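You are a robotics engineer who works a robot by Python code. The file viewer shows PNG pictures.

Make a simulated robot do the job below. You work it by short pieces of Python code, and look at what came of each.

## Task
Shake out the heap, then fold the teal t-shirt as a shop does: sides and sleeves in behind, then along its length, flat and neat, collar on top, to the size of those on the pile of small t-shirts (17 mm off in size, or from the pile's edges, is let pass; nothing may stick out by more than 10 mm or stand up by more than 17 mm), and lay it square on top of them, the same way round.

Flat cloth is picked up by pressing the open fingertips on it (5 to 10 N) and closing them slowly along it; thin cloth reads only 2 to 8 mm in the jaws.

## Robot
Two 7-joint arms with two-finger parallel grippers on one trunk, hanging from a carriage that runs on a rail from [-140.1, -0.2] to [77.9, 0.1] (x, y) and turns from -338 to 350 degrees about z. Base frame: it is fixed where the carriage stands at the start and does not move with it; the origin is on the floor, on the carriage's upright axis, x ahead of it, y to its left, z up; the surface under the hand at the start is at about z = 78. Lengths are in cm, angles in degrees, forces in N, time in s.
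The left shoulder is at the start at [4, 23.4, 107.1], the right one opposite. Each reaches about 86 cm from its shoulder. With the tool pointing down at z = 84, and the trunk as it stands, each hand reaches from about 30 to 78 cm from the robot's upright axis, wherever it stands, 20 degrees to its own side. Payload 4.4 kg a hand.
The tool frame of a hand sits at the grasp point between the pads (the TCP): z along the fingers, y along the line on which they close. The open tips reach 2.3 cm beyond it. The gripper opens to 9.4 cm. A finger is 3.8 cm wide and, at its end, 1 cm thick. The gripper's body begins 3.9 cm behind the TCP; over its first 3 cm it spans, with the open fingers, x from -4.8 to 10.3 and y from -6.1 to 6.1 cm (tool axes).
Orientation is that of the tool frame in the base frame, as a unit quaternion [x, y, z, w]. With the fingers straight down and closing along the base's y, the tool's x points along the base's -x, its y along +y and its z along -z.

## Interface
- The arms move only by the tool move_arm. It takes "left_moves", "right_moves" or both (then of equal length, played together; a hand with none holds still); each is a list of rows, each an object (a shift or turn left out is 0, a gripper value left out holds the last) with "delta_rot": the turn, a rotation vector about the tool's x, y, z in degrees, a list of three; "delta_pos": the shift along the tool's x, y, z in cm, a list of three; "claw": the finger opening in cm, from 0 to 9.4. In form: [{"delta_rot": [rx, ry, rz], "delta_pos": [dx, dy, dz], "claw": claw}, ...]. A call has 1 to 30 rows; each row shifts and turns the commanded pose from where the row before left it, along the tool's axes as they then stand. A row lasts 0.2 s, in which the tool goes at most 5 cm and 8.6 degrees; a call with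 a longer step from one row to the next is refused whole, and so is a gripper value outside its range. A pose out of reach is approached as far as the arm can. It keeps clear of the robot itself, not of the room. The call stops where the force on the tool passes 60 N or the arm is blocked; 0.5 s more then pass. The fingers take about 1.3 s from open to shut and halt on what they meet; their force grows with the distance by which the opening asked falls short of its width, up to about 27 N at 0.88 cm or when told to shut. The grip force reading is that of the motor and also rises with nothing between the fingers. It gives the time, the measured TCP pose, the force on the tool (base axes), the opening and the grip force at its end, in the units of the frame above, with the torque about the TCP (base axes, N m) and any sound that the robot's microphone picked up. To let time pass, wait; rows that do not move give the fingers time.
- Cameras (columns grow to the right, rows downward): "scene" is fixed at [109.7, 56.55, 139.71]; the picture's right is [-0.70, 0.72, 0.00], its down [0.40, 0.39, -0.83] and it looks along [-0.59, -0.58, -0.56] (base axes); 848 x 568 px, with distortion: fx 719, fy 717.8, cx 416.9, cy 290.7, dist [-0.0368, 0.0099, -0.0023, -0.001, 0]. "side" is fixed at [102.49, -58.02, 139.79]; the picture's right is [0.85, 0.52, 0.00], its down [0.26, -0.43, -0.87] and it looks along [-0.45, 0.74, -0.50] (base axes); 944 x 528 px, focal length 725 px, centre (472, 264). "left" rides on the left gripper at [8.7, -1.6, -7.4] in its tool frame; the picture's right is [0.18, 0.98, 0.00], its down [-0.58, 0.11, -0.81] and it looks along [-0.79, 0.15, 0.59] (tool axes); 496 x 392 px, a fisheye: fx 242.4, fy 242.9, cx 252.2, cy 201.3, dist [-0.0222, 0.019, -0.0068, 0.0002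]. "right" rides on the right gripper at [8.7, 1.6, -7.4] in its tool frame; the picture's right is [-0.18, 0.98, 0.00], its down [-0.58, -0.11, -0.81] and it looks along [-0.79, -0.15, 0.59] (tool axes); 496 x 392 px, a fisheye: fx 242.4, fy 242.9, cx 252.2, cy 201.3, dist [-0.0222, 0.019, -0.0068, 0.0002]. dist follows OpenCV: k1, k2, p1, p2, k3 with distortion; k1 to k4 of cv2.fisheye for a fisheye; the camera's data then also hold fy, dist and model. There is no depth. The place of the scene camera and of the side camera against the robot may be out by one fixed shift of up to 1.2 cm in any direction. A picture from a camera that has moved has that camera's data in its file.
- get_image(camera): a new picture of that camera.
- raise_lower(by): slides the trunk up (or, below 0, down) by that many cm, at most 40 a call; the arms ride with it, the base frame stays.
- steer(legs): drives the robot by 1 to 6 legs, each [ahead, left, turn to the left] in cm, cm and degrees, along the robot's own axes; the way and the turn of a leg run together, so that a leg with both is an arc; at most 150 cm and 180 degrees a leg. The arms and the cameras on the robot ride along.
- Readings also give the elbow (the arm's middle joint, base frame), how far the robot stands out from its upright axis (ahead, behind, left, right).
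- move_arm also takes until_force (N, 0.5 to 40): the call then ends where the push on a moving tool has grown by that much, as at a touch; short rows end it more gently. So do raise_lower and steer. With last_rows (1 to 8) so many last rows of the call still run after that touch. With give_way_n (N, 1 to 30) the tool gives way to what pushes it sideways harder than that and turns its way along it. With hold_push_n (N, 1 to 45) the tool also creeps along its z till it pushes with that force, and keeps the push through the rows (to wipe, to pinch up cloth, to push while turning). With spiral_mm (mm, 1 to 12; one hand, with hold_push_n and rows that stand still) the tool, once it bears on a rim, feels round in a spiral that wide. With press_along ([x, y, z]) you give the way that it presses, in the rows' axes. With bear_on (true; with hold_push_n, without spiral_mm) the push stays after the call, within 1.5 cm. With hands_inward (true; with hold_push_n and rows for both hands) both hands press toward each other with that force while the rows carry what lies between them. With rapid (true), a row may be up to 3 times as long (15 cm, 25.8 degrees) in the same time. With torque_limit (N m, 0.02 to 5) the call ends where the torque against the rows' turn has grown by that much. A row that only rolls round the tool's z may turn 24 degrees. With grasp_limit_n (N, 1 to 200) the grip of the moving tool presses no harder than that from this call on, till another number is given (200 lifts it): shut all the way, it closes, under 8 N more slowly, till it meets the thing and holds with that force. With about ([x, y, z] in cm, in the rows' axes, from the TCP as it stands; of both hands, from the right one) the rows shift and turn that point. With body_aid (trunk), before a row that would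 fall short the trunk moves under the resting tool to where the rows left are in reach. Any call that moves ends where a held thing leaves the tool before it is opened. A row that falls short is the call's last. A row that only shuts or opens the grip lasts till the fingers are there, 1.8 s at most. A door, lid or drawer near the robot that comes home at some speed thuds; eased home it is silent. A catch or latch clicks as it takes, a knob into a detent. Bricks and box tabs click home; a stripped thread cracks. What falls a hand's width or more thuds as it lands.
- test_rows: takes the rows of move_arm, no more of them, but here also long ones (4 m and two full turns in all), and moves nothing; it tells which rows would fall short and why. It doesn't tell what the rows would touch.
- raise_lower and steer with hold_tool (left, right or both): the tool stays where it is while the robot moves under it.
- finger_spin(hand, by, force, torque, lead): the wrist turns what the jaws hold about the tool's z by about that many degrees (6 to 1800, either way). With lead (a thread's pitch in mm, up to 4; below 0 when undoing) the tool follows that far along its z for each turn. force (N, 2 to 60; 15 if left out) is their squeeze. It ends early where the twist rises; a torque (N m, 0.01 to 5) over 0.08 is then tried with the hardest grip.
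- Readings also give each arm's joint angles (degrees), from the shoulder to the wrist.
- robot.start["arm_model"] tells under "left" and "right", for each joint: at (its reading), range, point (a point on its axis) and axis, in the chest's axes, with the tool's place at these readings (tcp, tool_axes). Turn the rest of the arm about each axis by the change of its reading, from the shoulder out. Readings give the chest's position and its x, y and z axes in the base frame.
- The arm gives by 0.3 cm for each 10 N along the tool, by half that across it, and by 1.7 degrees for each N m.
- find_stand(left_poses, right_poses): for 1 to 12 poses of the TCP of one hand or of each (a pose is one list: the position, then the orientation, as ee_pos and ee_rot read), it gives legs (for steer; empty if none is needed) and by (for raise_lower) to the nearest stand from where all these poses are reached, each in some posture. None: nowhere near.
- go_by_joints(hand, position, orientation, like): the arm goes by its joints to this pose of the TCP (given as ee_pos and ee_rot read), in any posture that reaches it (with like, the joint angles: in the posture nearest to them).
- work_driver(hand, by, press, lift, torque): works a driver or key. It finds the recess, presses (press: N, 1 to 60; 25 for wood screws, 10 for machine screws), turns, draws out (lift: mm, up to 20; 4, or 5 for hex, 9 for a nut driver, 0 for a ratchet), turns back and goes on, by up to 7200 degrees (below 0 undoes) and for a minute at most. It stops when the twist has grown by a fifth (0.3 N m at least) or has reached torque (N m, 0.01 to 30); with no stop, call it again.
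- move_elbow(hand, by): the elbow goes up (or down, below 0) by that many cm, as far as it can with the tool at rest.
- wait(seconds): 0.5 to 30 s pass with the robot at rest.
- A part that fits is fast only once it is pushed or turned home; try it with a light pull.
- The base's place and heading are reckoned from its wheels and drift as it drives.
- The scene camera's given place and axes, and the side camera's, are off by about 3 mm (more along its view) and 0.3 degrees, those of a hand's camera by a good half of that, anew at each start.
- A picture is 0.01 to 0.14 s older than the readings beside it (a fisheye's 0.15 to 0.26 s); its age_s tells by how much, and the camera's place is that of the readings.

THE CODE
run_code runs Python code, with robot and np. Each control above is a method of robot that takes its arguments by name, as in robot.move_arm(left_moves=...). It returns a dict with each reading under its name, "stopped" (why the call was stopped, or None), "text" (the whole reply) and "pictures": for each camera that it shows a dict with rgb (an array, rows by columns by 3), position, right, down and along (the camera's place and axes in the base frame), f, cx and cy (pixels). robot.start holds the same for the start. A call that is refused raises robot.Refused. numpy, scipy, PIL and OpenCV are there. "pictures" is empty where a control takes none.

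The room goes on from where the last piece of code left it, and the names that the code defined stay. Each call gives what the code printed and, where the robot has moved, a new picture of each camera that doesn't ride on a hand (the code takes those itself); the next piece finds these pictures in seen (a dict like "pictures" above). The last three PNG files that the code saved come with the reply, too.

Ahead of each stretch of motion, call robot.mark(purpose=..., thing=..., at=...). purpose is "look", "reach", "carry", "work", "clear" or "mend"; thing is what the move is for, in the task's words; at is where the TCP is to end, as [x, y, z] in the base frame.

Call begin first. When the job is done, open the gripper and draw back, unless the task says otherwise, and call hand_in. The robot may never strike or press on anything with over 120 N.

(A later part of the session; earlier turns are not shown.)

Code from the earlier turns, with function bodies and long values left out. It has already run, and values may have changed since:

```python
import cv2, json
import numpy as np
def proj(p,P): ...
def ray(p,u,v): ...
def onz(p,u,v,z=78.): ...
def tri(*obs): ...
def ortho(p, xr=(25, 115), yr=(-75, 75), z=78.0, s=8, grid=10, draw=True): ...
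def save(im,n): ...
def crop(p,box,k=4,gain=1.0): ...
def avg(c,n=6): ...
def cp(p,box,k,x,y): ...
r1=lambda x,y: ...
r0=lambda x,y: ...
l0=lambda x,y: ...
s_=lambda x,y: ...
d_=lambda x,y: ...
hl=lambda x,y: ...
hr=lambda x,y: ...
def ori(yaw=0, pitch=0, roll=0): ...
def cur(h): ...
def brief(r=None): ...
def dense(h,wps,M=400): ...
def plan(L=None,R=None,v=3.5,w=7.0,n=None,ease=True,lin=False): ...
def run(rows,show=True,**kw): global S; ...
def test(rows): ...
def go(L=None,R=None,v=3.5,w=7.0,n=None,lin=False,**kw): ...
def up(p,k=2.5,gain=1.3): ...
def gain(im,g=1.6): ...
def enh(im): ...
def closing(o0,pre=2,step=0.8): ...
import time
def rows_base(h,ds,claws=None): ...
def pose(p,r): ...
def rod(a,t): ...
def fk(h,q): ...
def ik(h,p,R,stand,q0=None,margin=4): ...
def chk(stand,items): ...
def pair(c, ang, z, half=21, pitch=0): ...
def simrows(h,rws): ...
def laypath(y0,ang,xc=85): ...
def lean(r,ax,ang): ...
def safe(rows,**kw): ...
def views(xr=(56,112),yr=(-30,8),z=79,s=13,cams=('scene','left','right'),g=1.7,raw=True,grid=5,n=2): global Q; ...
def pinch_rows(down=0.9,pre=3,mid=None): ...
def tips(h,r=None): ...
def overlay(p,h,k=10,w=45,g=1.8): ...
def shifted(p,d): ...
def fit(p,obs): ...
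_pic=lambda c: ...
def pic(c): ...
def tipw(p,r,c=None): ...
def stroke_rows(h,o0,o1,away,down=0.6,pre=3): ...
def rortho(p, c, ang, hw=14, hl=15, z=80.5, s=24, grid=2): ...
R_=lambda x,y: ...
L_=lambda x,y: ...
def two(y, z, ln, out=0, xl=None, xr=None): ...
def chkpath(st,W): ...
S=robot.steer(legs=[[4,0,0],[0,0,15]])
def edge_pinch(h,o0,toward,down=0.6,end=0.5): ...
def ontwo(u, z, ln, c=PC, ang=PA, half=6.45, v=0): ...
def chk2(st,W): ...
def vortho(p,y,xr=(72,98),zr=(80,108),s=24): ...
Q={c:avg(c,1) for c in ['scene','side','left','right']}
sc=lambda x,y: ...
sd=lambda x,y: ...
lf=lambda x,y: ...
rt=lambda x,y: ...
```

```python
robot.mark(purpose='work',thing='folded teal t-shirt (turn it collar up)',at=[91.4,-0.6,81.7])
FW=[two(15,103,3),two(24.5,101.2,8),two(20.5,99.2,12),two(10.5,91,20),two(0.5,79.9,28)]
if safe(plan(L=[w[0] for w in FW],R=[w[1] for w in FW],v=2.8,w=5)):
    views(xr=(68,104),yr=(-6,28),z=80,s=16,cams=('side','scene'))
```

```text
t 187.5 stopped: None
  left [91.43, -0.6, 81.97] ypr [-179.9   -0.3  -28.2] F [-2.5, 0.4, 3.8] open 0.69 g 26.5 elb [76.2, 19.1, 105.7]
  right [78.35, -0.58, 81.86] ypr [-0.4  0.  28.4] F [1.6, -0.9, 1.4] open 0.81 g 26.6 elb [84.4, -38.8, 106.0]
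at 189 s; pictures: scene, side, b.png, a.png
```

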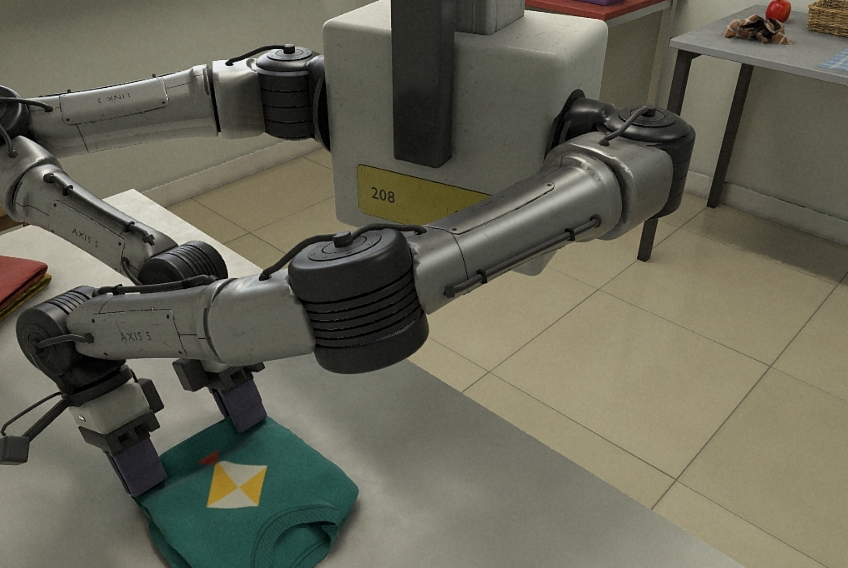

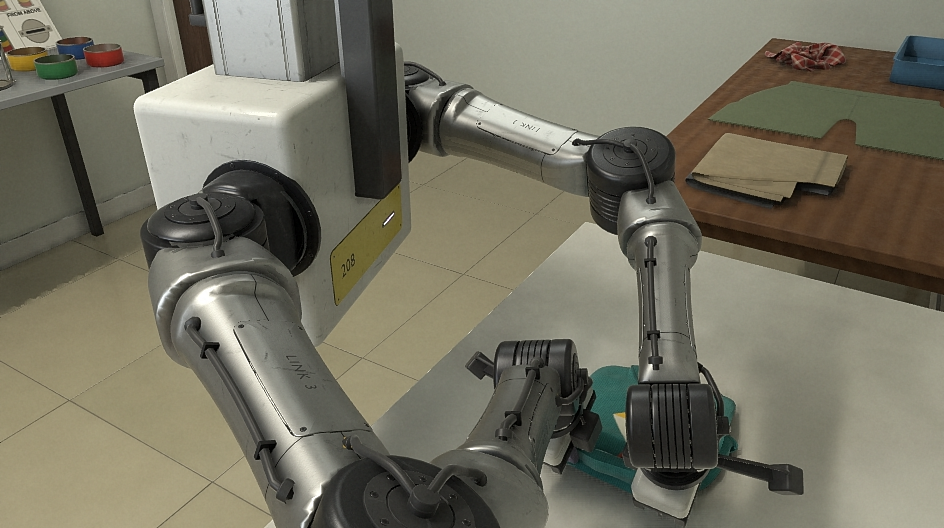

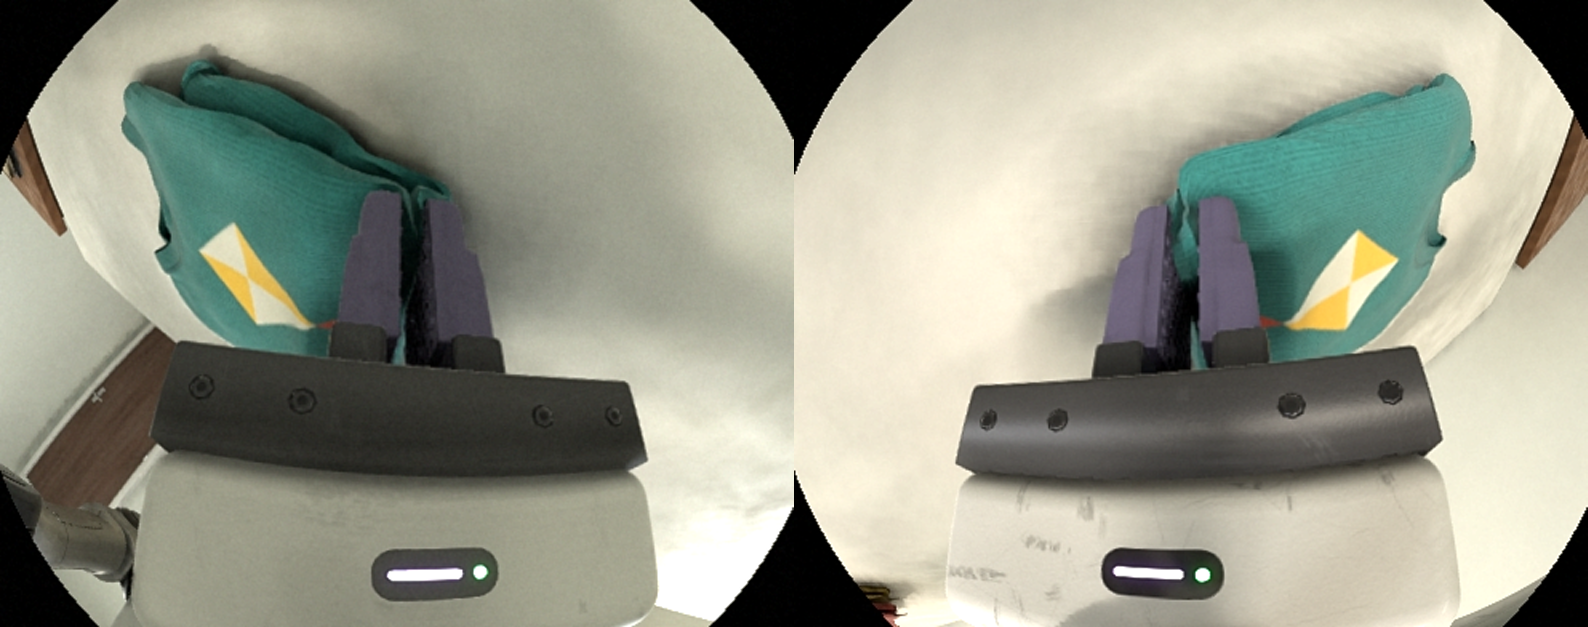

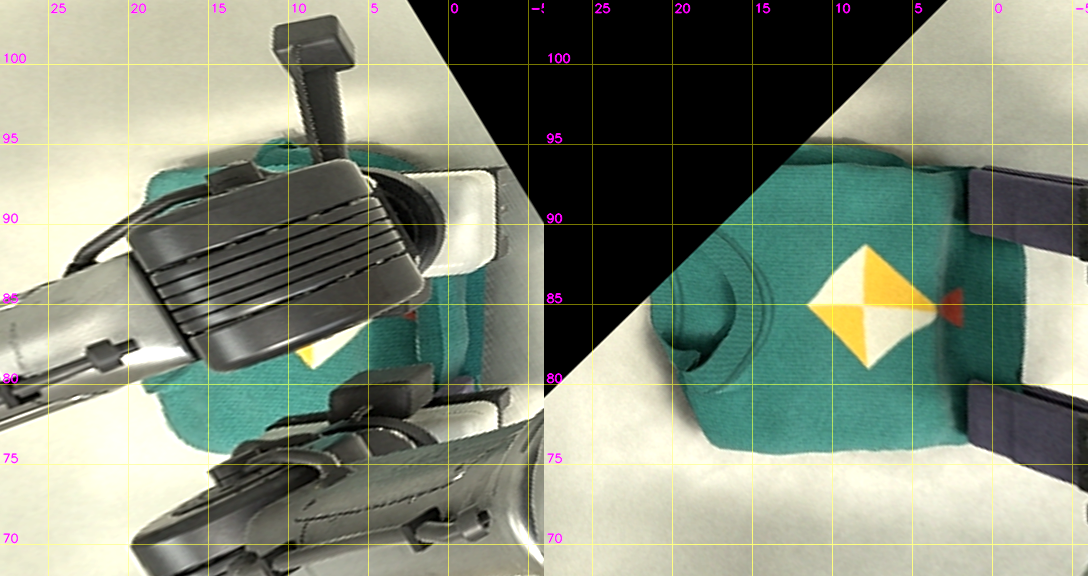

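```python
Q={c:avg(c,3) for c in ['scene','side','left','right']}
save(np.hstack([crop(Q['left'],(65,20,300,220),3.6,2.0),crop(Q['right'],(205,20,440,220),3.6,1.7)]),'a.png')
save(np.hstack([gain(ortho(Q[c],xr=(70,100),yr=(-6,26),z=78.8,s=22,grid=2),1.8) for c in ('left','right')]),'b.png')
save(crop(Q['scene'],(110,400,370,568),5,2.3),'c.png')
```

```text
at 194 s; pictures: a.png, b.png, c.png
```

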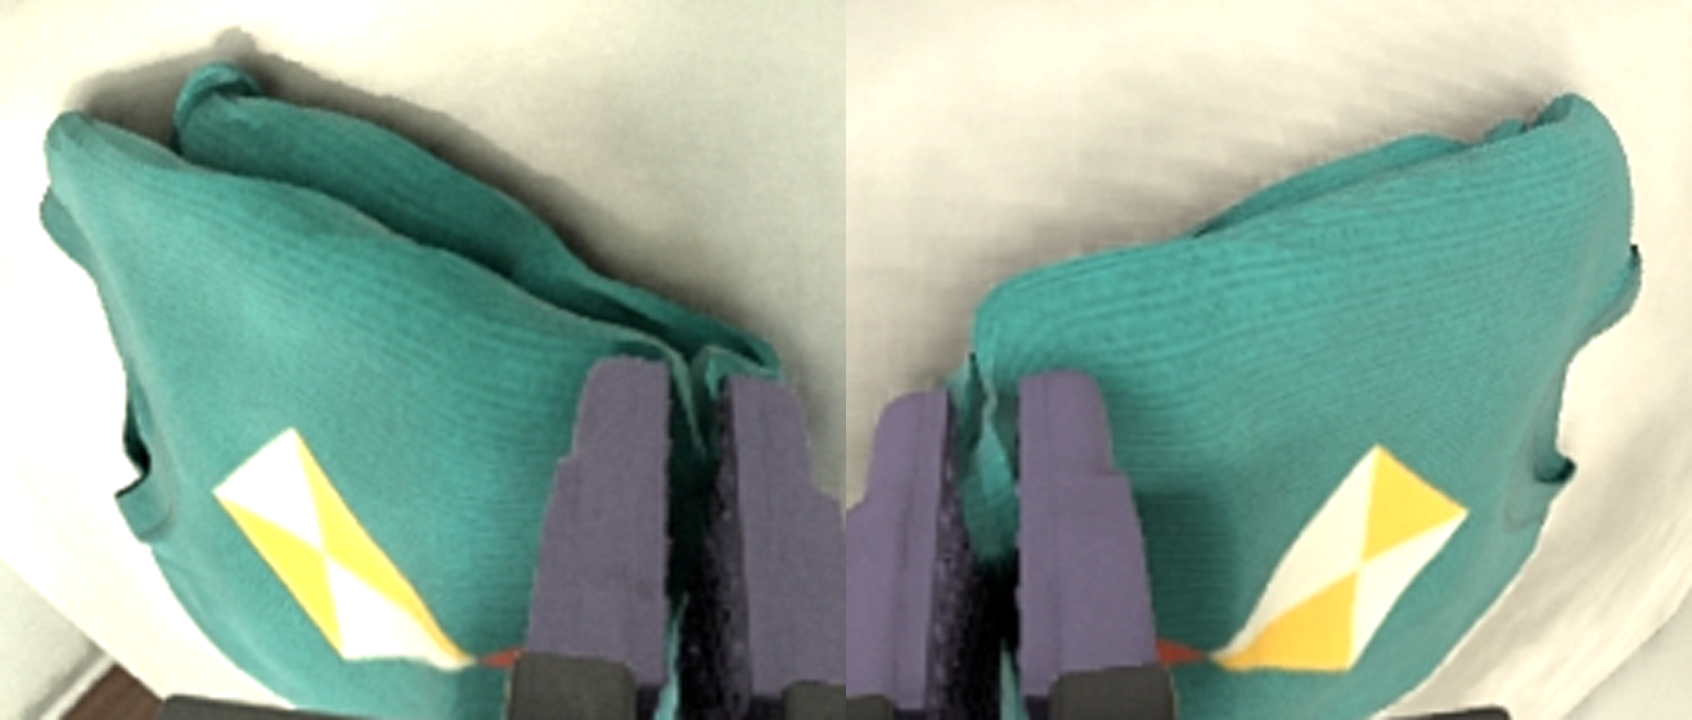

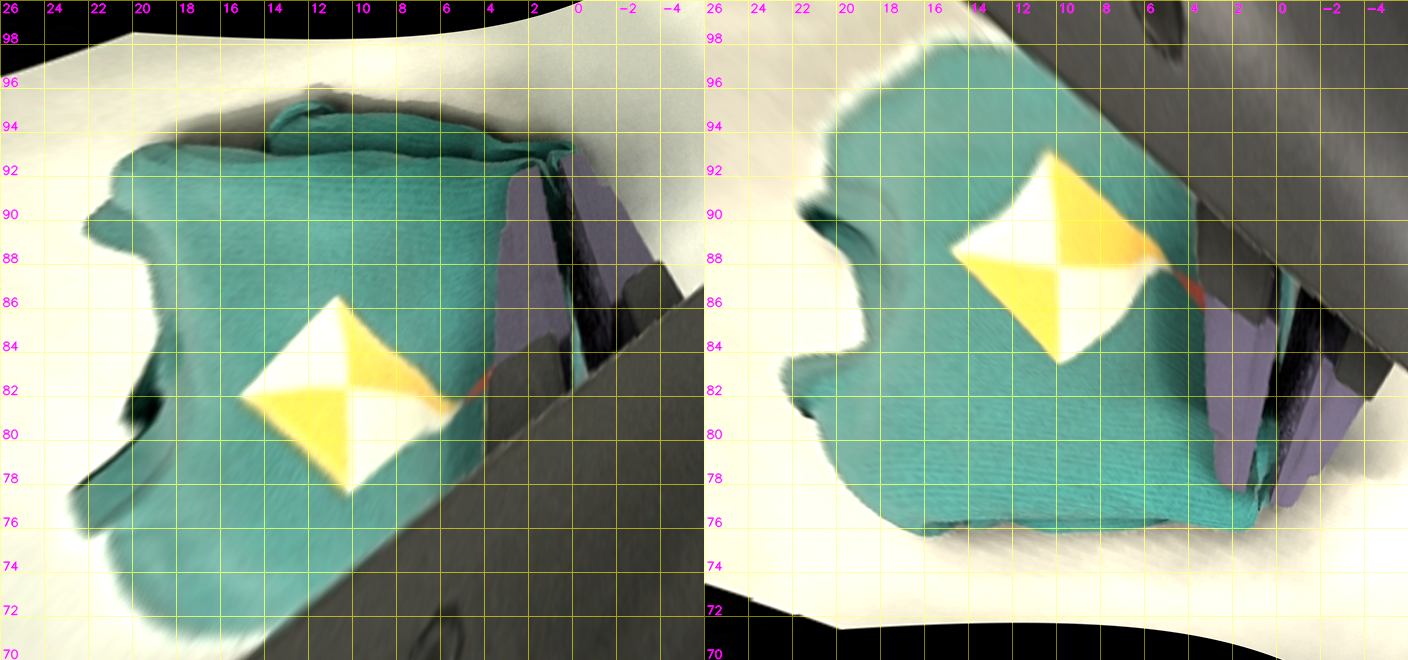

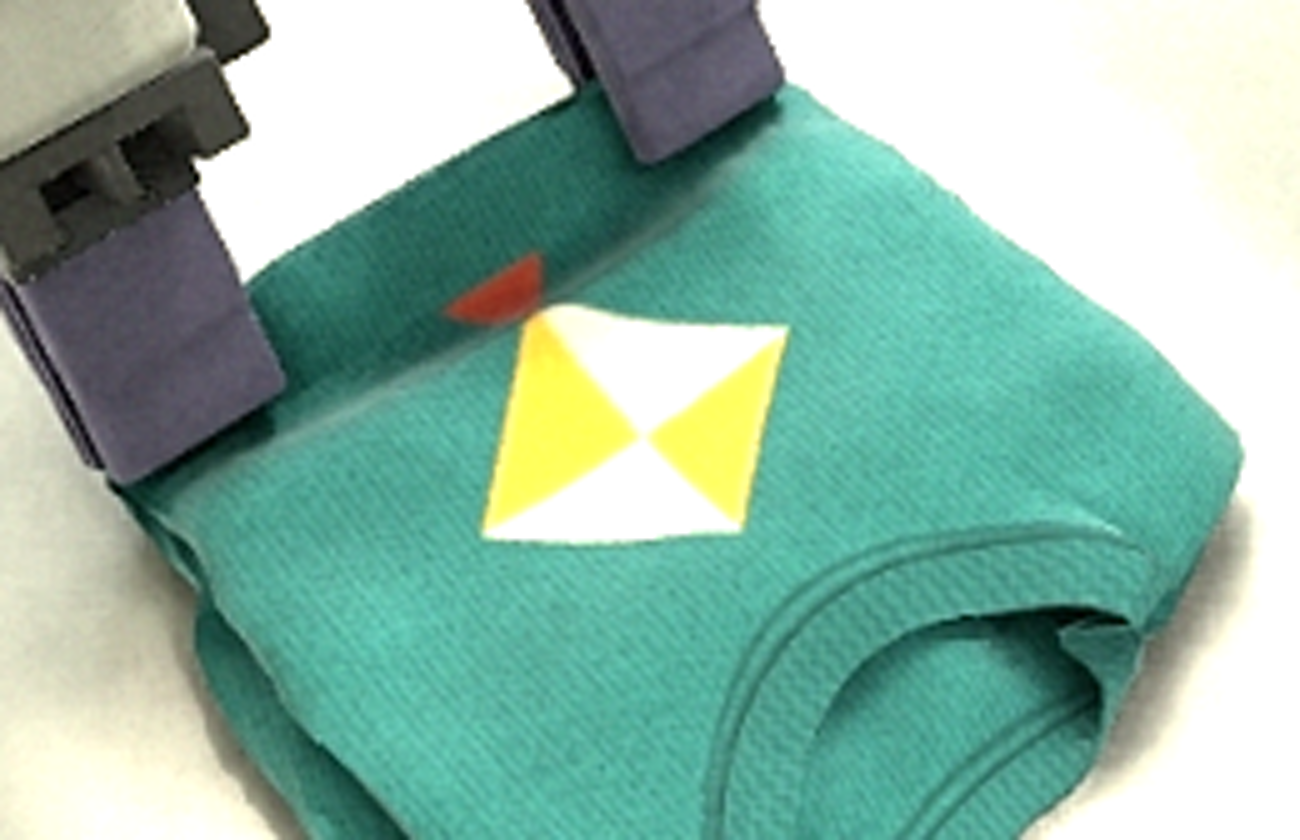

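```python
robot.mark(purpose='mend',thing='folded teal t-shirt (tucked hem)',at=[91.4,-3.5,82])
FW=[two(9,91,24),two(19,101,18),two(28,102.5,18),two(26,99,24),two(20,94.3,32),two(15,92.8,34),two(9.5,90.8,34)]
if safe(plan(L=[w[0] for w in FW],R=[w[1] for w in FW],v=2.8,w=5)):
    Q={c:avg(c,1) for c in ['scene','side','left','right']}
    save(np.hstack([up(Q['left'],1.6,1.5),up(Q['right'],1.6,1.5)]),'b.png')
```

```text
t 199.4 stopped: None
  left [91.45, 8.25, 92.59] ypr [-179.9    0.2  -33.7] F [-1.4, -0.4, 2.5] open 0.69 g 26.7 elb [75.4, 25.8, 116.3]
  right [78.5, 8.36, 92.64] ypr [ 0.3 -0.2 33.7] F [0.9, -3.2, 0.5] open 0.81 g 27.2 elb [86.8, -31.5, 113.3]
at 200 s; pictures: scene, side, b.png
```

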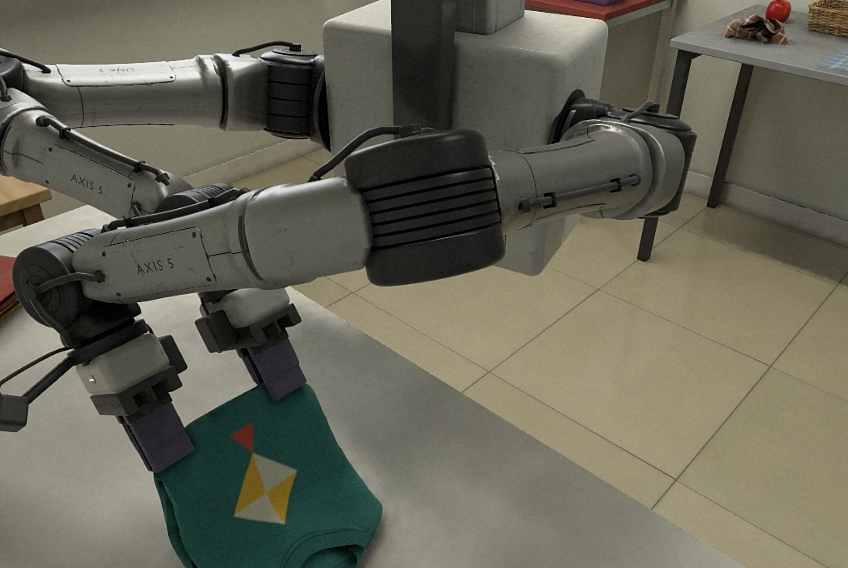

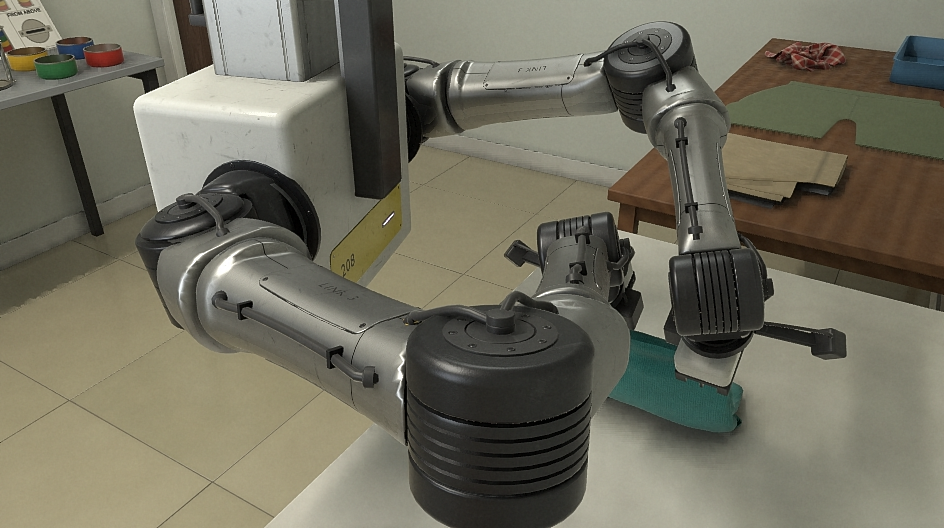

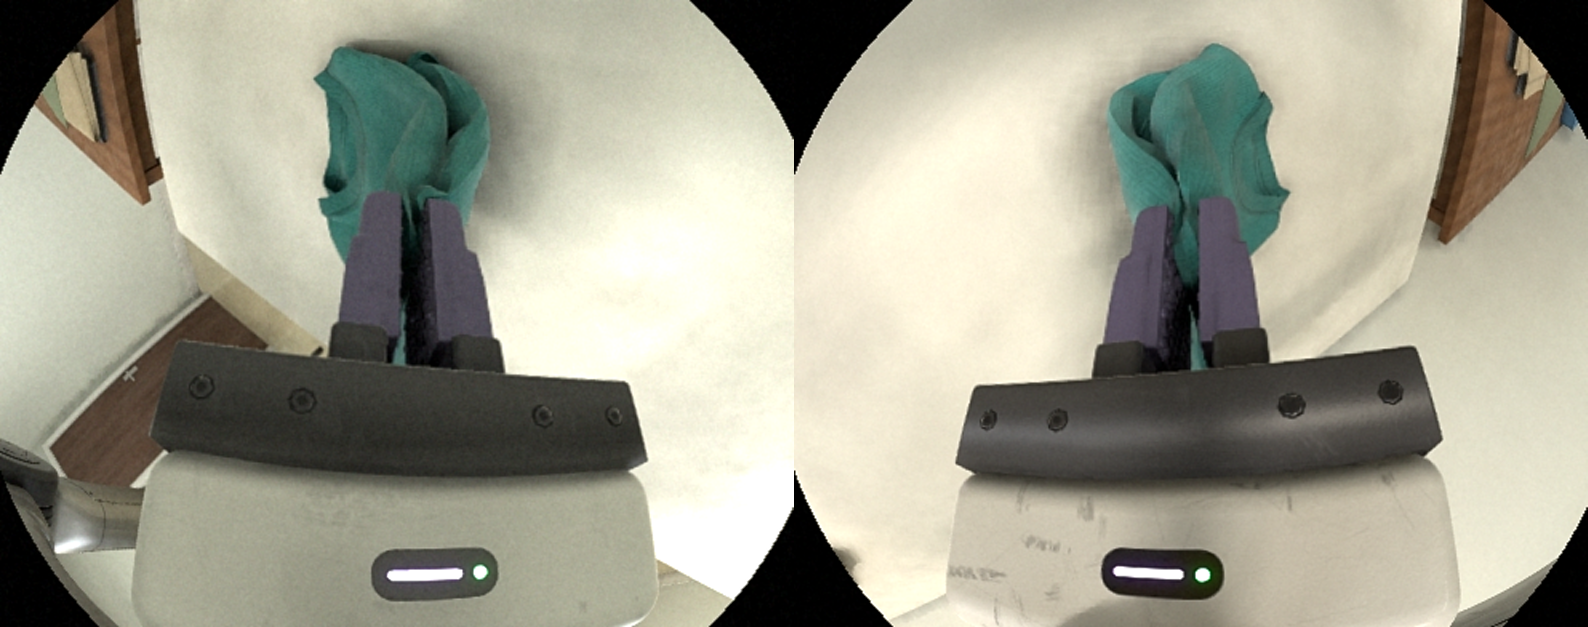

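```python
robot.mark(purpose='work',thing='folded teal t-shirt (turn it collar up)',at=[91.4,-4.1,82])
FW=[two(3,86,32),two(-3,80.0,28)]
if safe(plan(L=[w[0] for w in FW],R=[w[1] for w in FW],v=2.4,w=5)):
    Q={c:avg(c,2) for c in ['scene','side','left','right']}
    save(np.hstack([crop(Q['left'],(65,20,300,220),3.6,2.0),crop(Q['right'],(205,20,440,220),3.6,1.7)]),'a.png')
    save(np.hstack([gain(ortho(Q[c],xr=(70,100),yr=(-9,23),z=78.8,s=22,grid=2),1.8) for c in ('left','right')]),'b.png')
```

```text
t 202.1 stopped: None
  left [91.39, -4.05, 82.06] ypr [179.8  -0.2 -28.1] F [-2.0, -1.6, 2.4] open 0.69 g 26.4 elb [75.5, 15.4, 105.7]
  right [78.4, -4.13, 82.06] ypr [-0.1  0.3 28.2] F [0.9, -2.3, 0.8] open 0.81 g 27.0 elb [82.4, -42.3, 107.5]
at 202 s; pictures: scene, side, a.png, b.png
```

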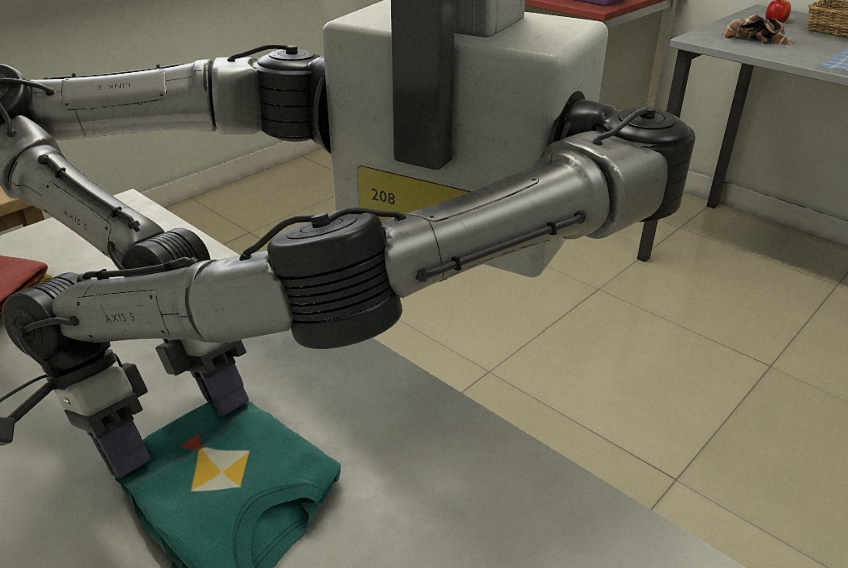

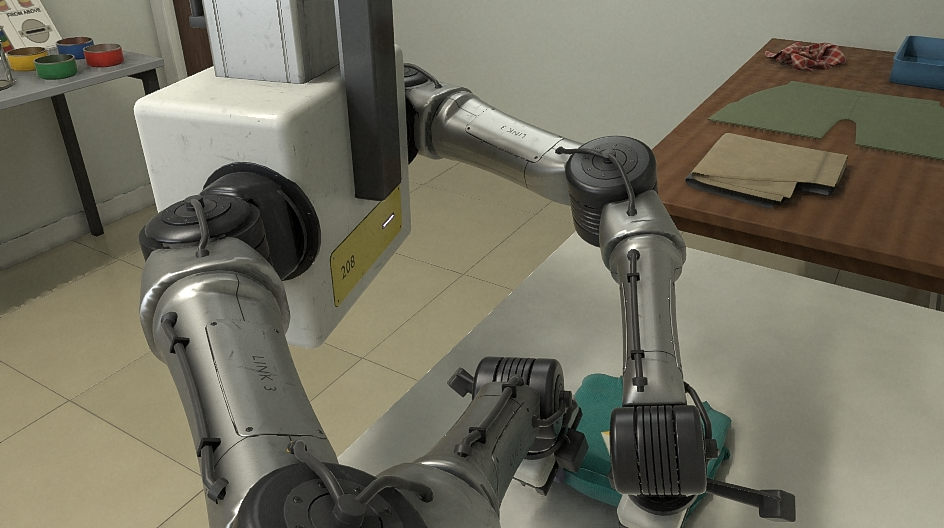

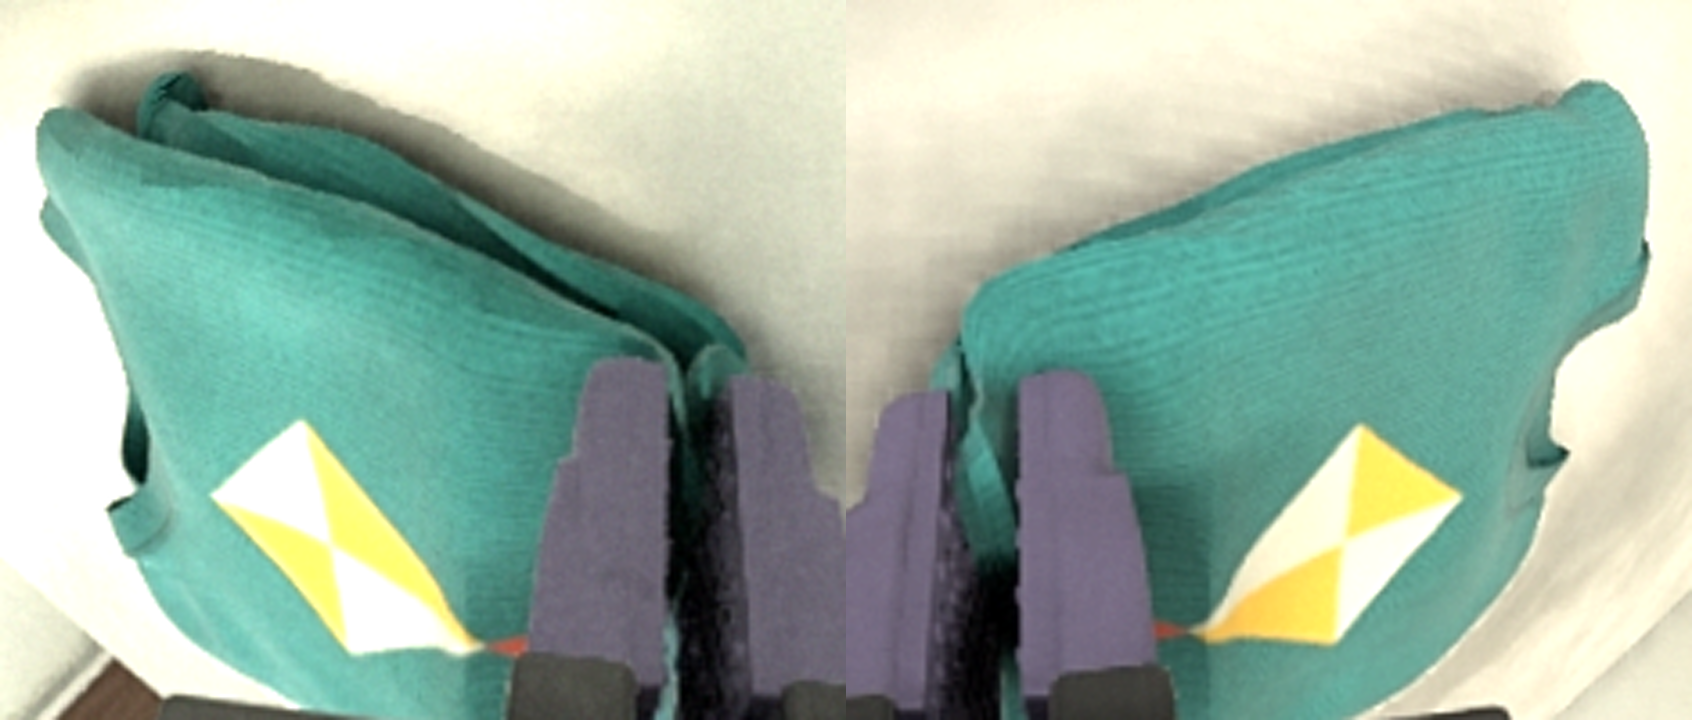

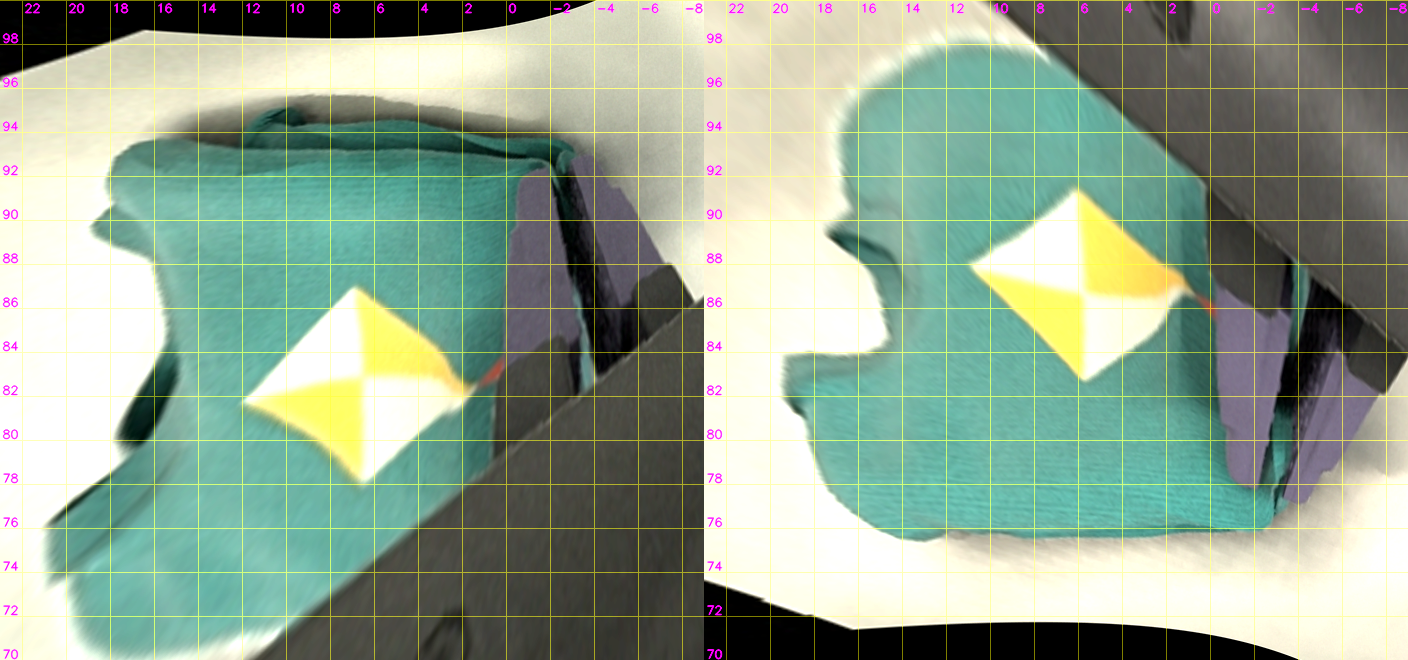

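```python
import inspect
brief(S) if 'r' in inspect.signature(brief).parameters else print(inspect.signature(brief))
p1=pic('scene'); p2=pic('side')
save(p1['rgb'],'a.png') if False else None
```

```text
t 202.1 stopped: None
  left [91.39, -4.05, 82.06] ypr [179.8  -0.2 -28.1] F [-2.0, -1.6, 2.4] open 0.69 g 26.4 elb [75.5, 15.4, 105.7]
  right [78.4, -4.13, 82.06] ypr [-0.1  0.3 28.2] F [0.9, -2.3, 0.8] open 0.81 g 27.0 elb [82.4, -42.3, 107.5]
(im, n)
at 202 s; pictures: none, as the robot has not moved
```

```python
views(xr=(70,100),yr=(-10,24),z=80.5,s=20,cams=('scene','side'),grid=2)
save(np.hstack([up(Q['scene'],1.1,1.3)[:568,:],cv2.resize(up(Q['side'],1.1,1.3),(1000,568))]),'c.png') if False else None
```

```text
at 202 s; pictures: b.png, a.png
```

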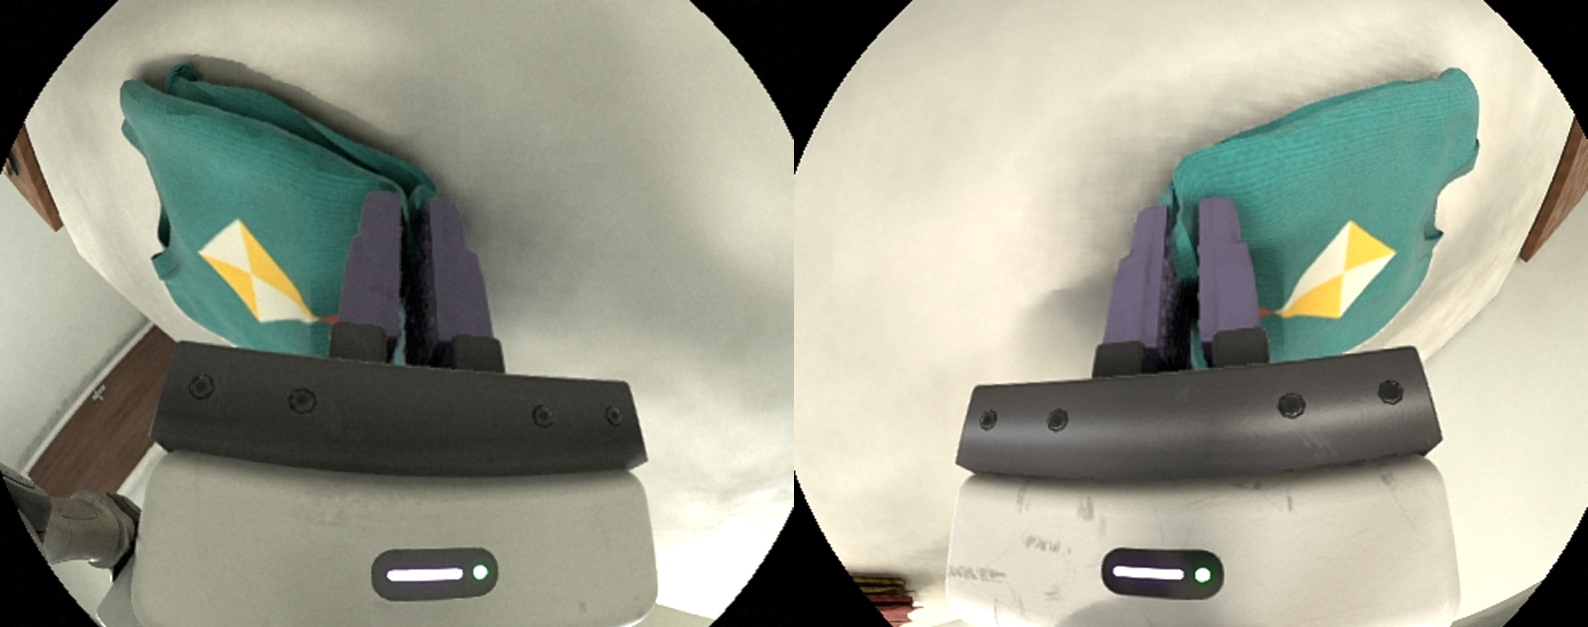

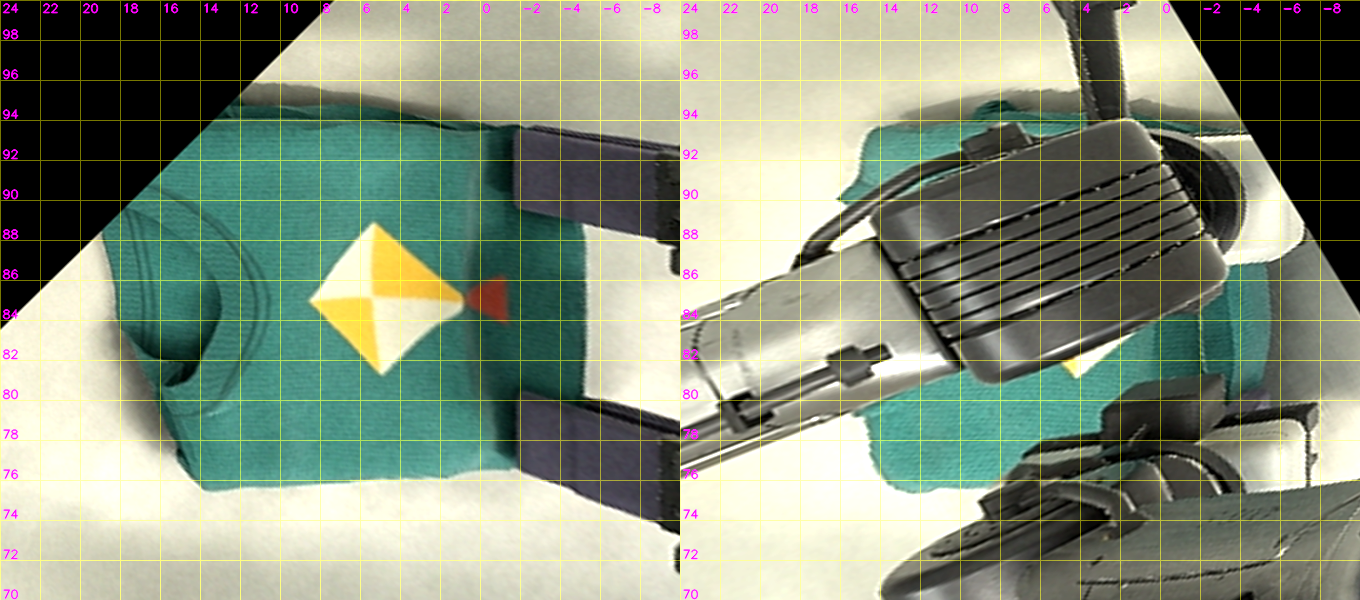

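```python
robot.mark(purpose='clear',thing='teal t-shirt',at=[85,-7,88])
run({'left_moves':[{'claw':2.0},{},{}],'right_moves':[{'claw':2.0},{},{}]})
W=[two(-5.2,80.3,20),two(-7.2,80.7,12),two(-7,86,8)]
rows=plan(L=[w[0] for w in W],R=[w[1] for w in W],v=1.6,w=4)
print(len(rows['left_moves']))
safe(rows)
views(xr=(70,100),yr=(-10,24),z=80.5,s=20,cams=('scene','side'),grid=2)
```

```text
t 203.2 stopped: None
  left [91.42, -4.05, 82.06] ypr [179.8  -0.2 -28.1] F [-1.5, -1.5, 1.9] open 1.98 g 0.1 elb [75.5, 15.4, 105.7]
  right [78.42, -4.13, 82.05] ypr [-0.1  0.3 28.1] F [0.4, -2.9, 0.1] open 2.01 g 0.4 elb [82.4, -42.2, 107.5]
9
t 205.6 stopped: None
  left [91.33, -7.34, 88.28] ypr [-1.8e+02  1.0e-01 -8.1e+00] F [-0.2, -0.6, 1.6] open 1.98 g 0.0 elb [76.2, 19.1, 108.2]
  right [78.44, -7.31, 88.29] ypr [-0.2 -0.4  8.1] F [1.2, 0.0, -0.5] open 2.01 g 0.1 elb [82.8, -40.4, 114.5]
at 206 s; pictures: scene, side, b.png, a.png
```

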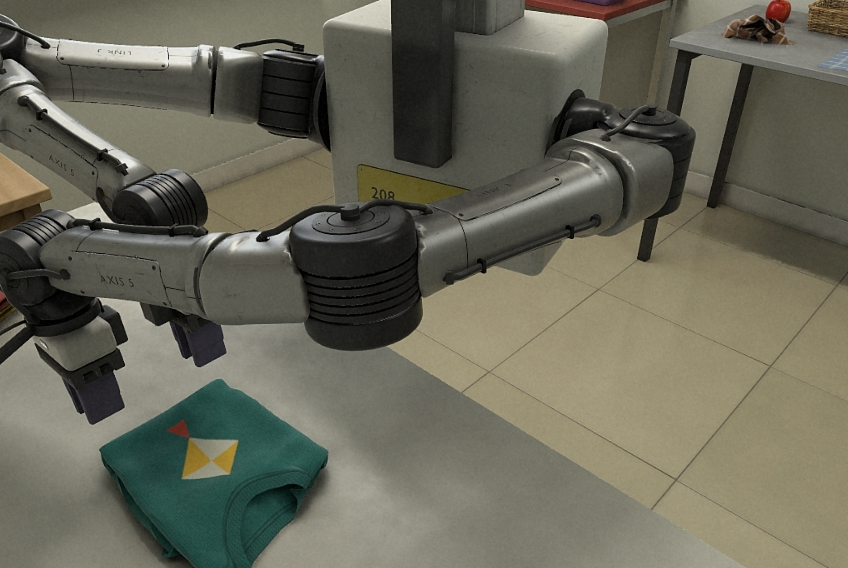

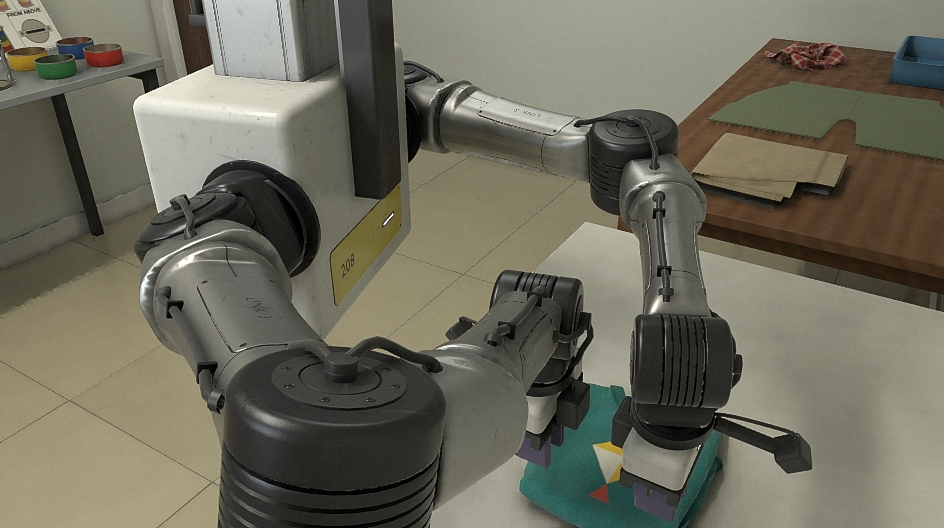

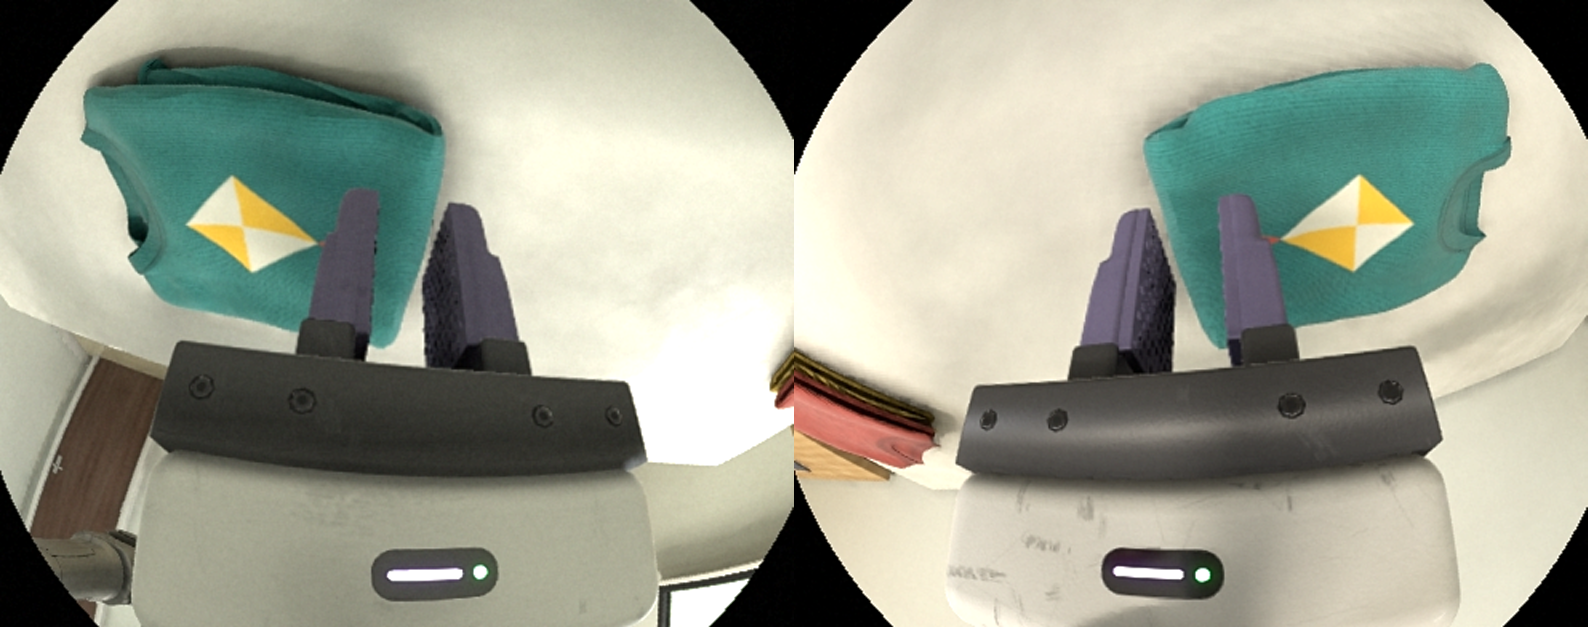

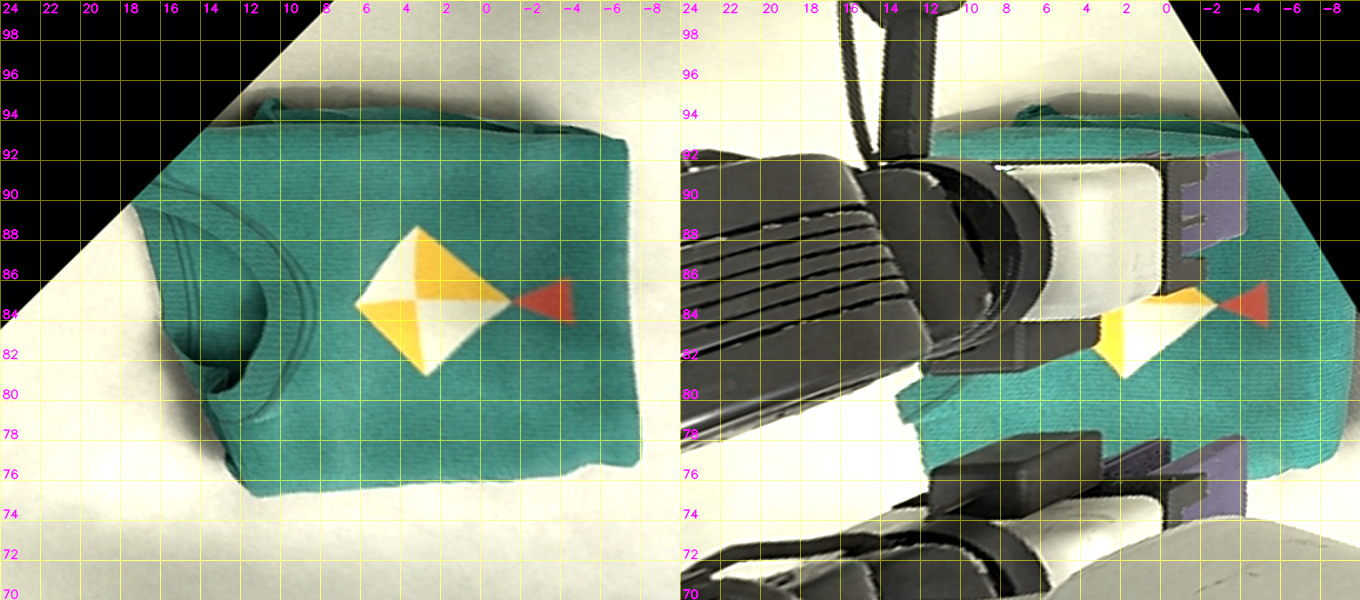

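```python
Q={c:avg(c,4) for c in ['scene','side','left','right']}
save(crop(Q['scene'],(80,360,350,568),5,1.9),'a.png')
save(np.vstack([crop(Q['left'],(40,20,300,230),4.5,1.7)]),'b.png')
save(np.vstack([crop(Q['right'],(205,25,465,235),4.5,1.6)]),'c.png')
print(Q['left']['position'],Q['right']['position'])
```

```text
[100.06  -6.72  95.88] [69.92 -6.69 95.99]
at 206 s; pictures: a.png, b.png, c.png
```

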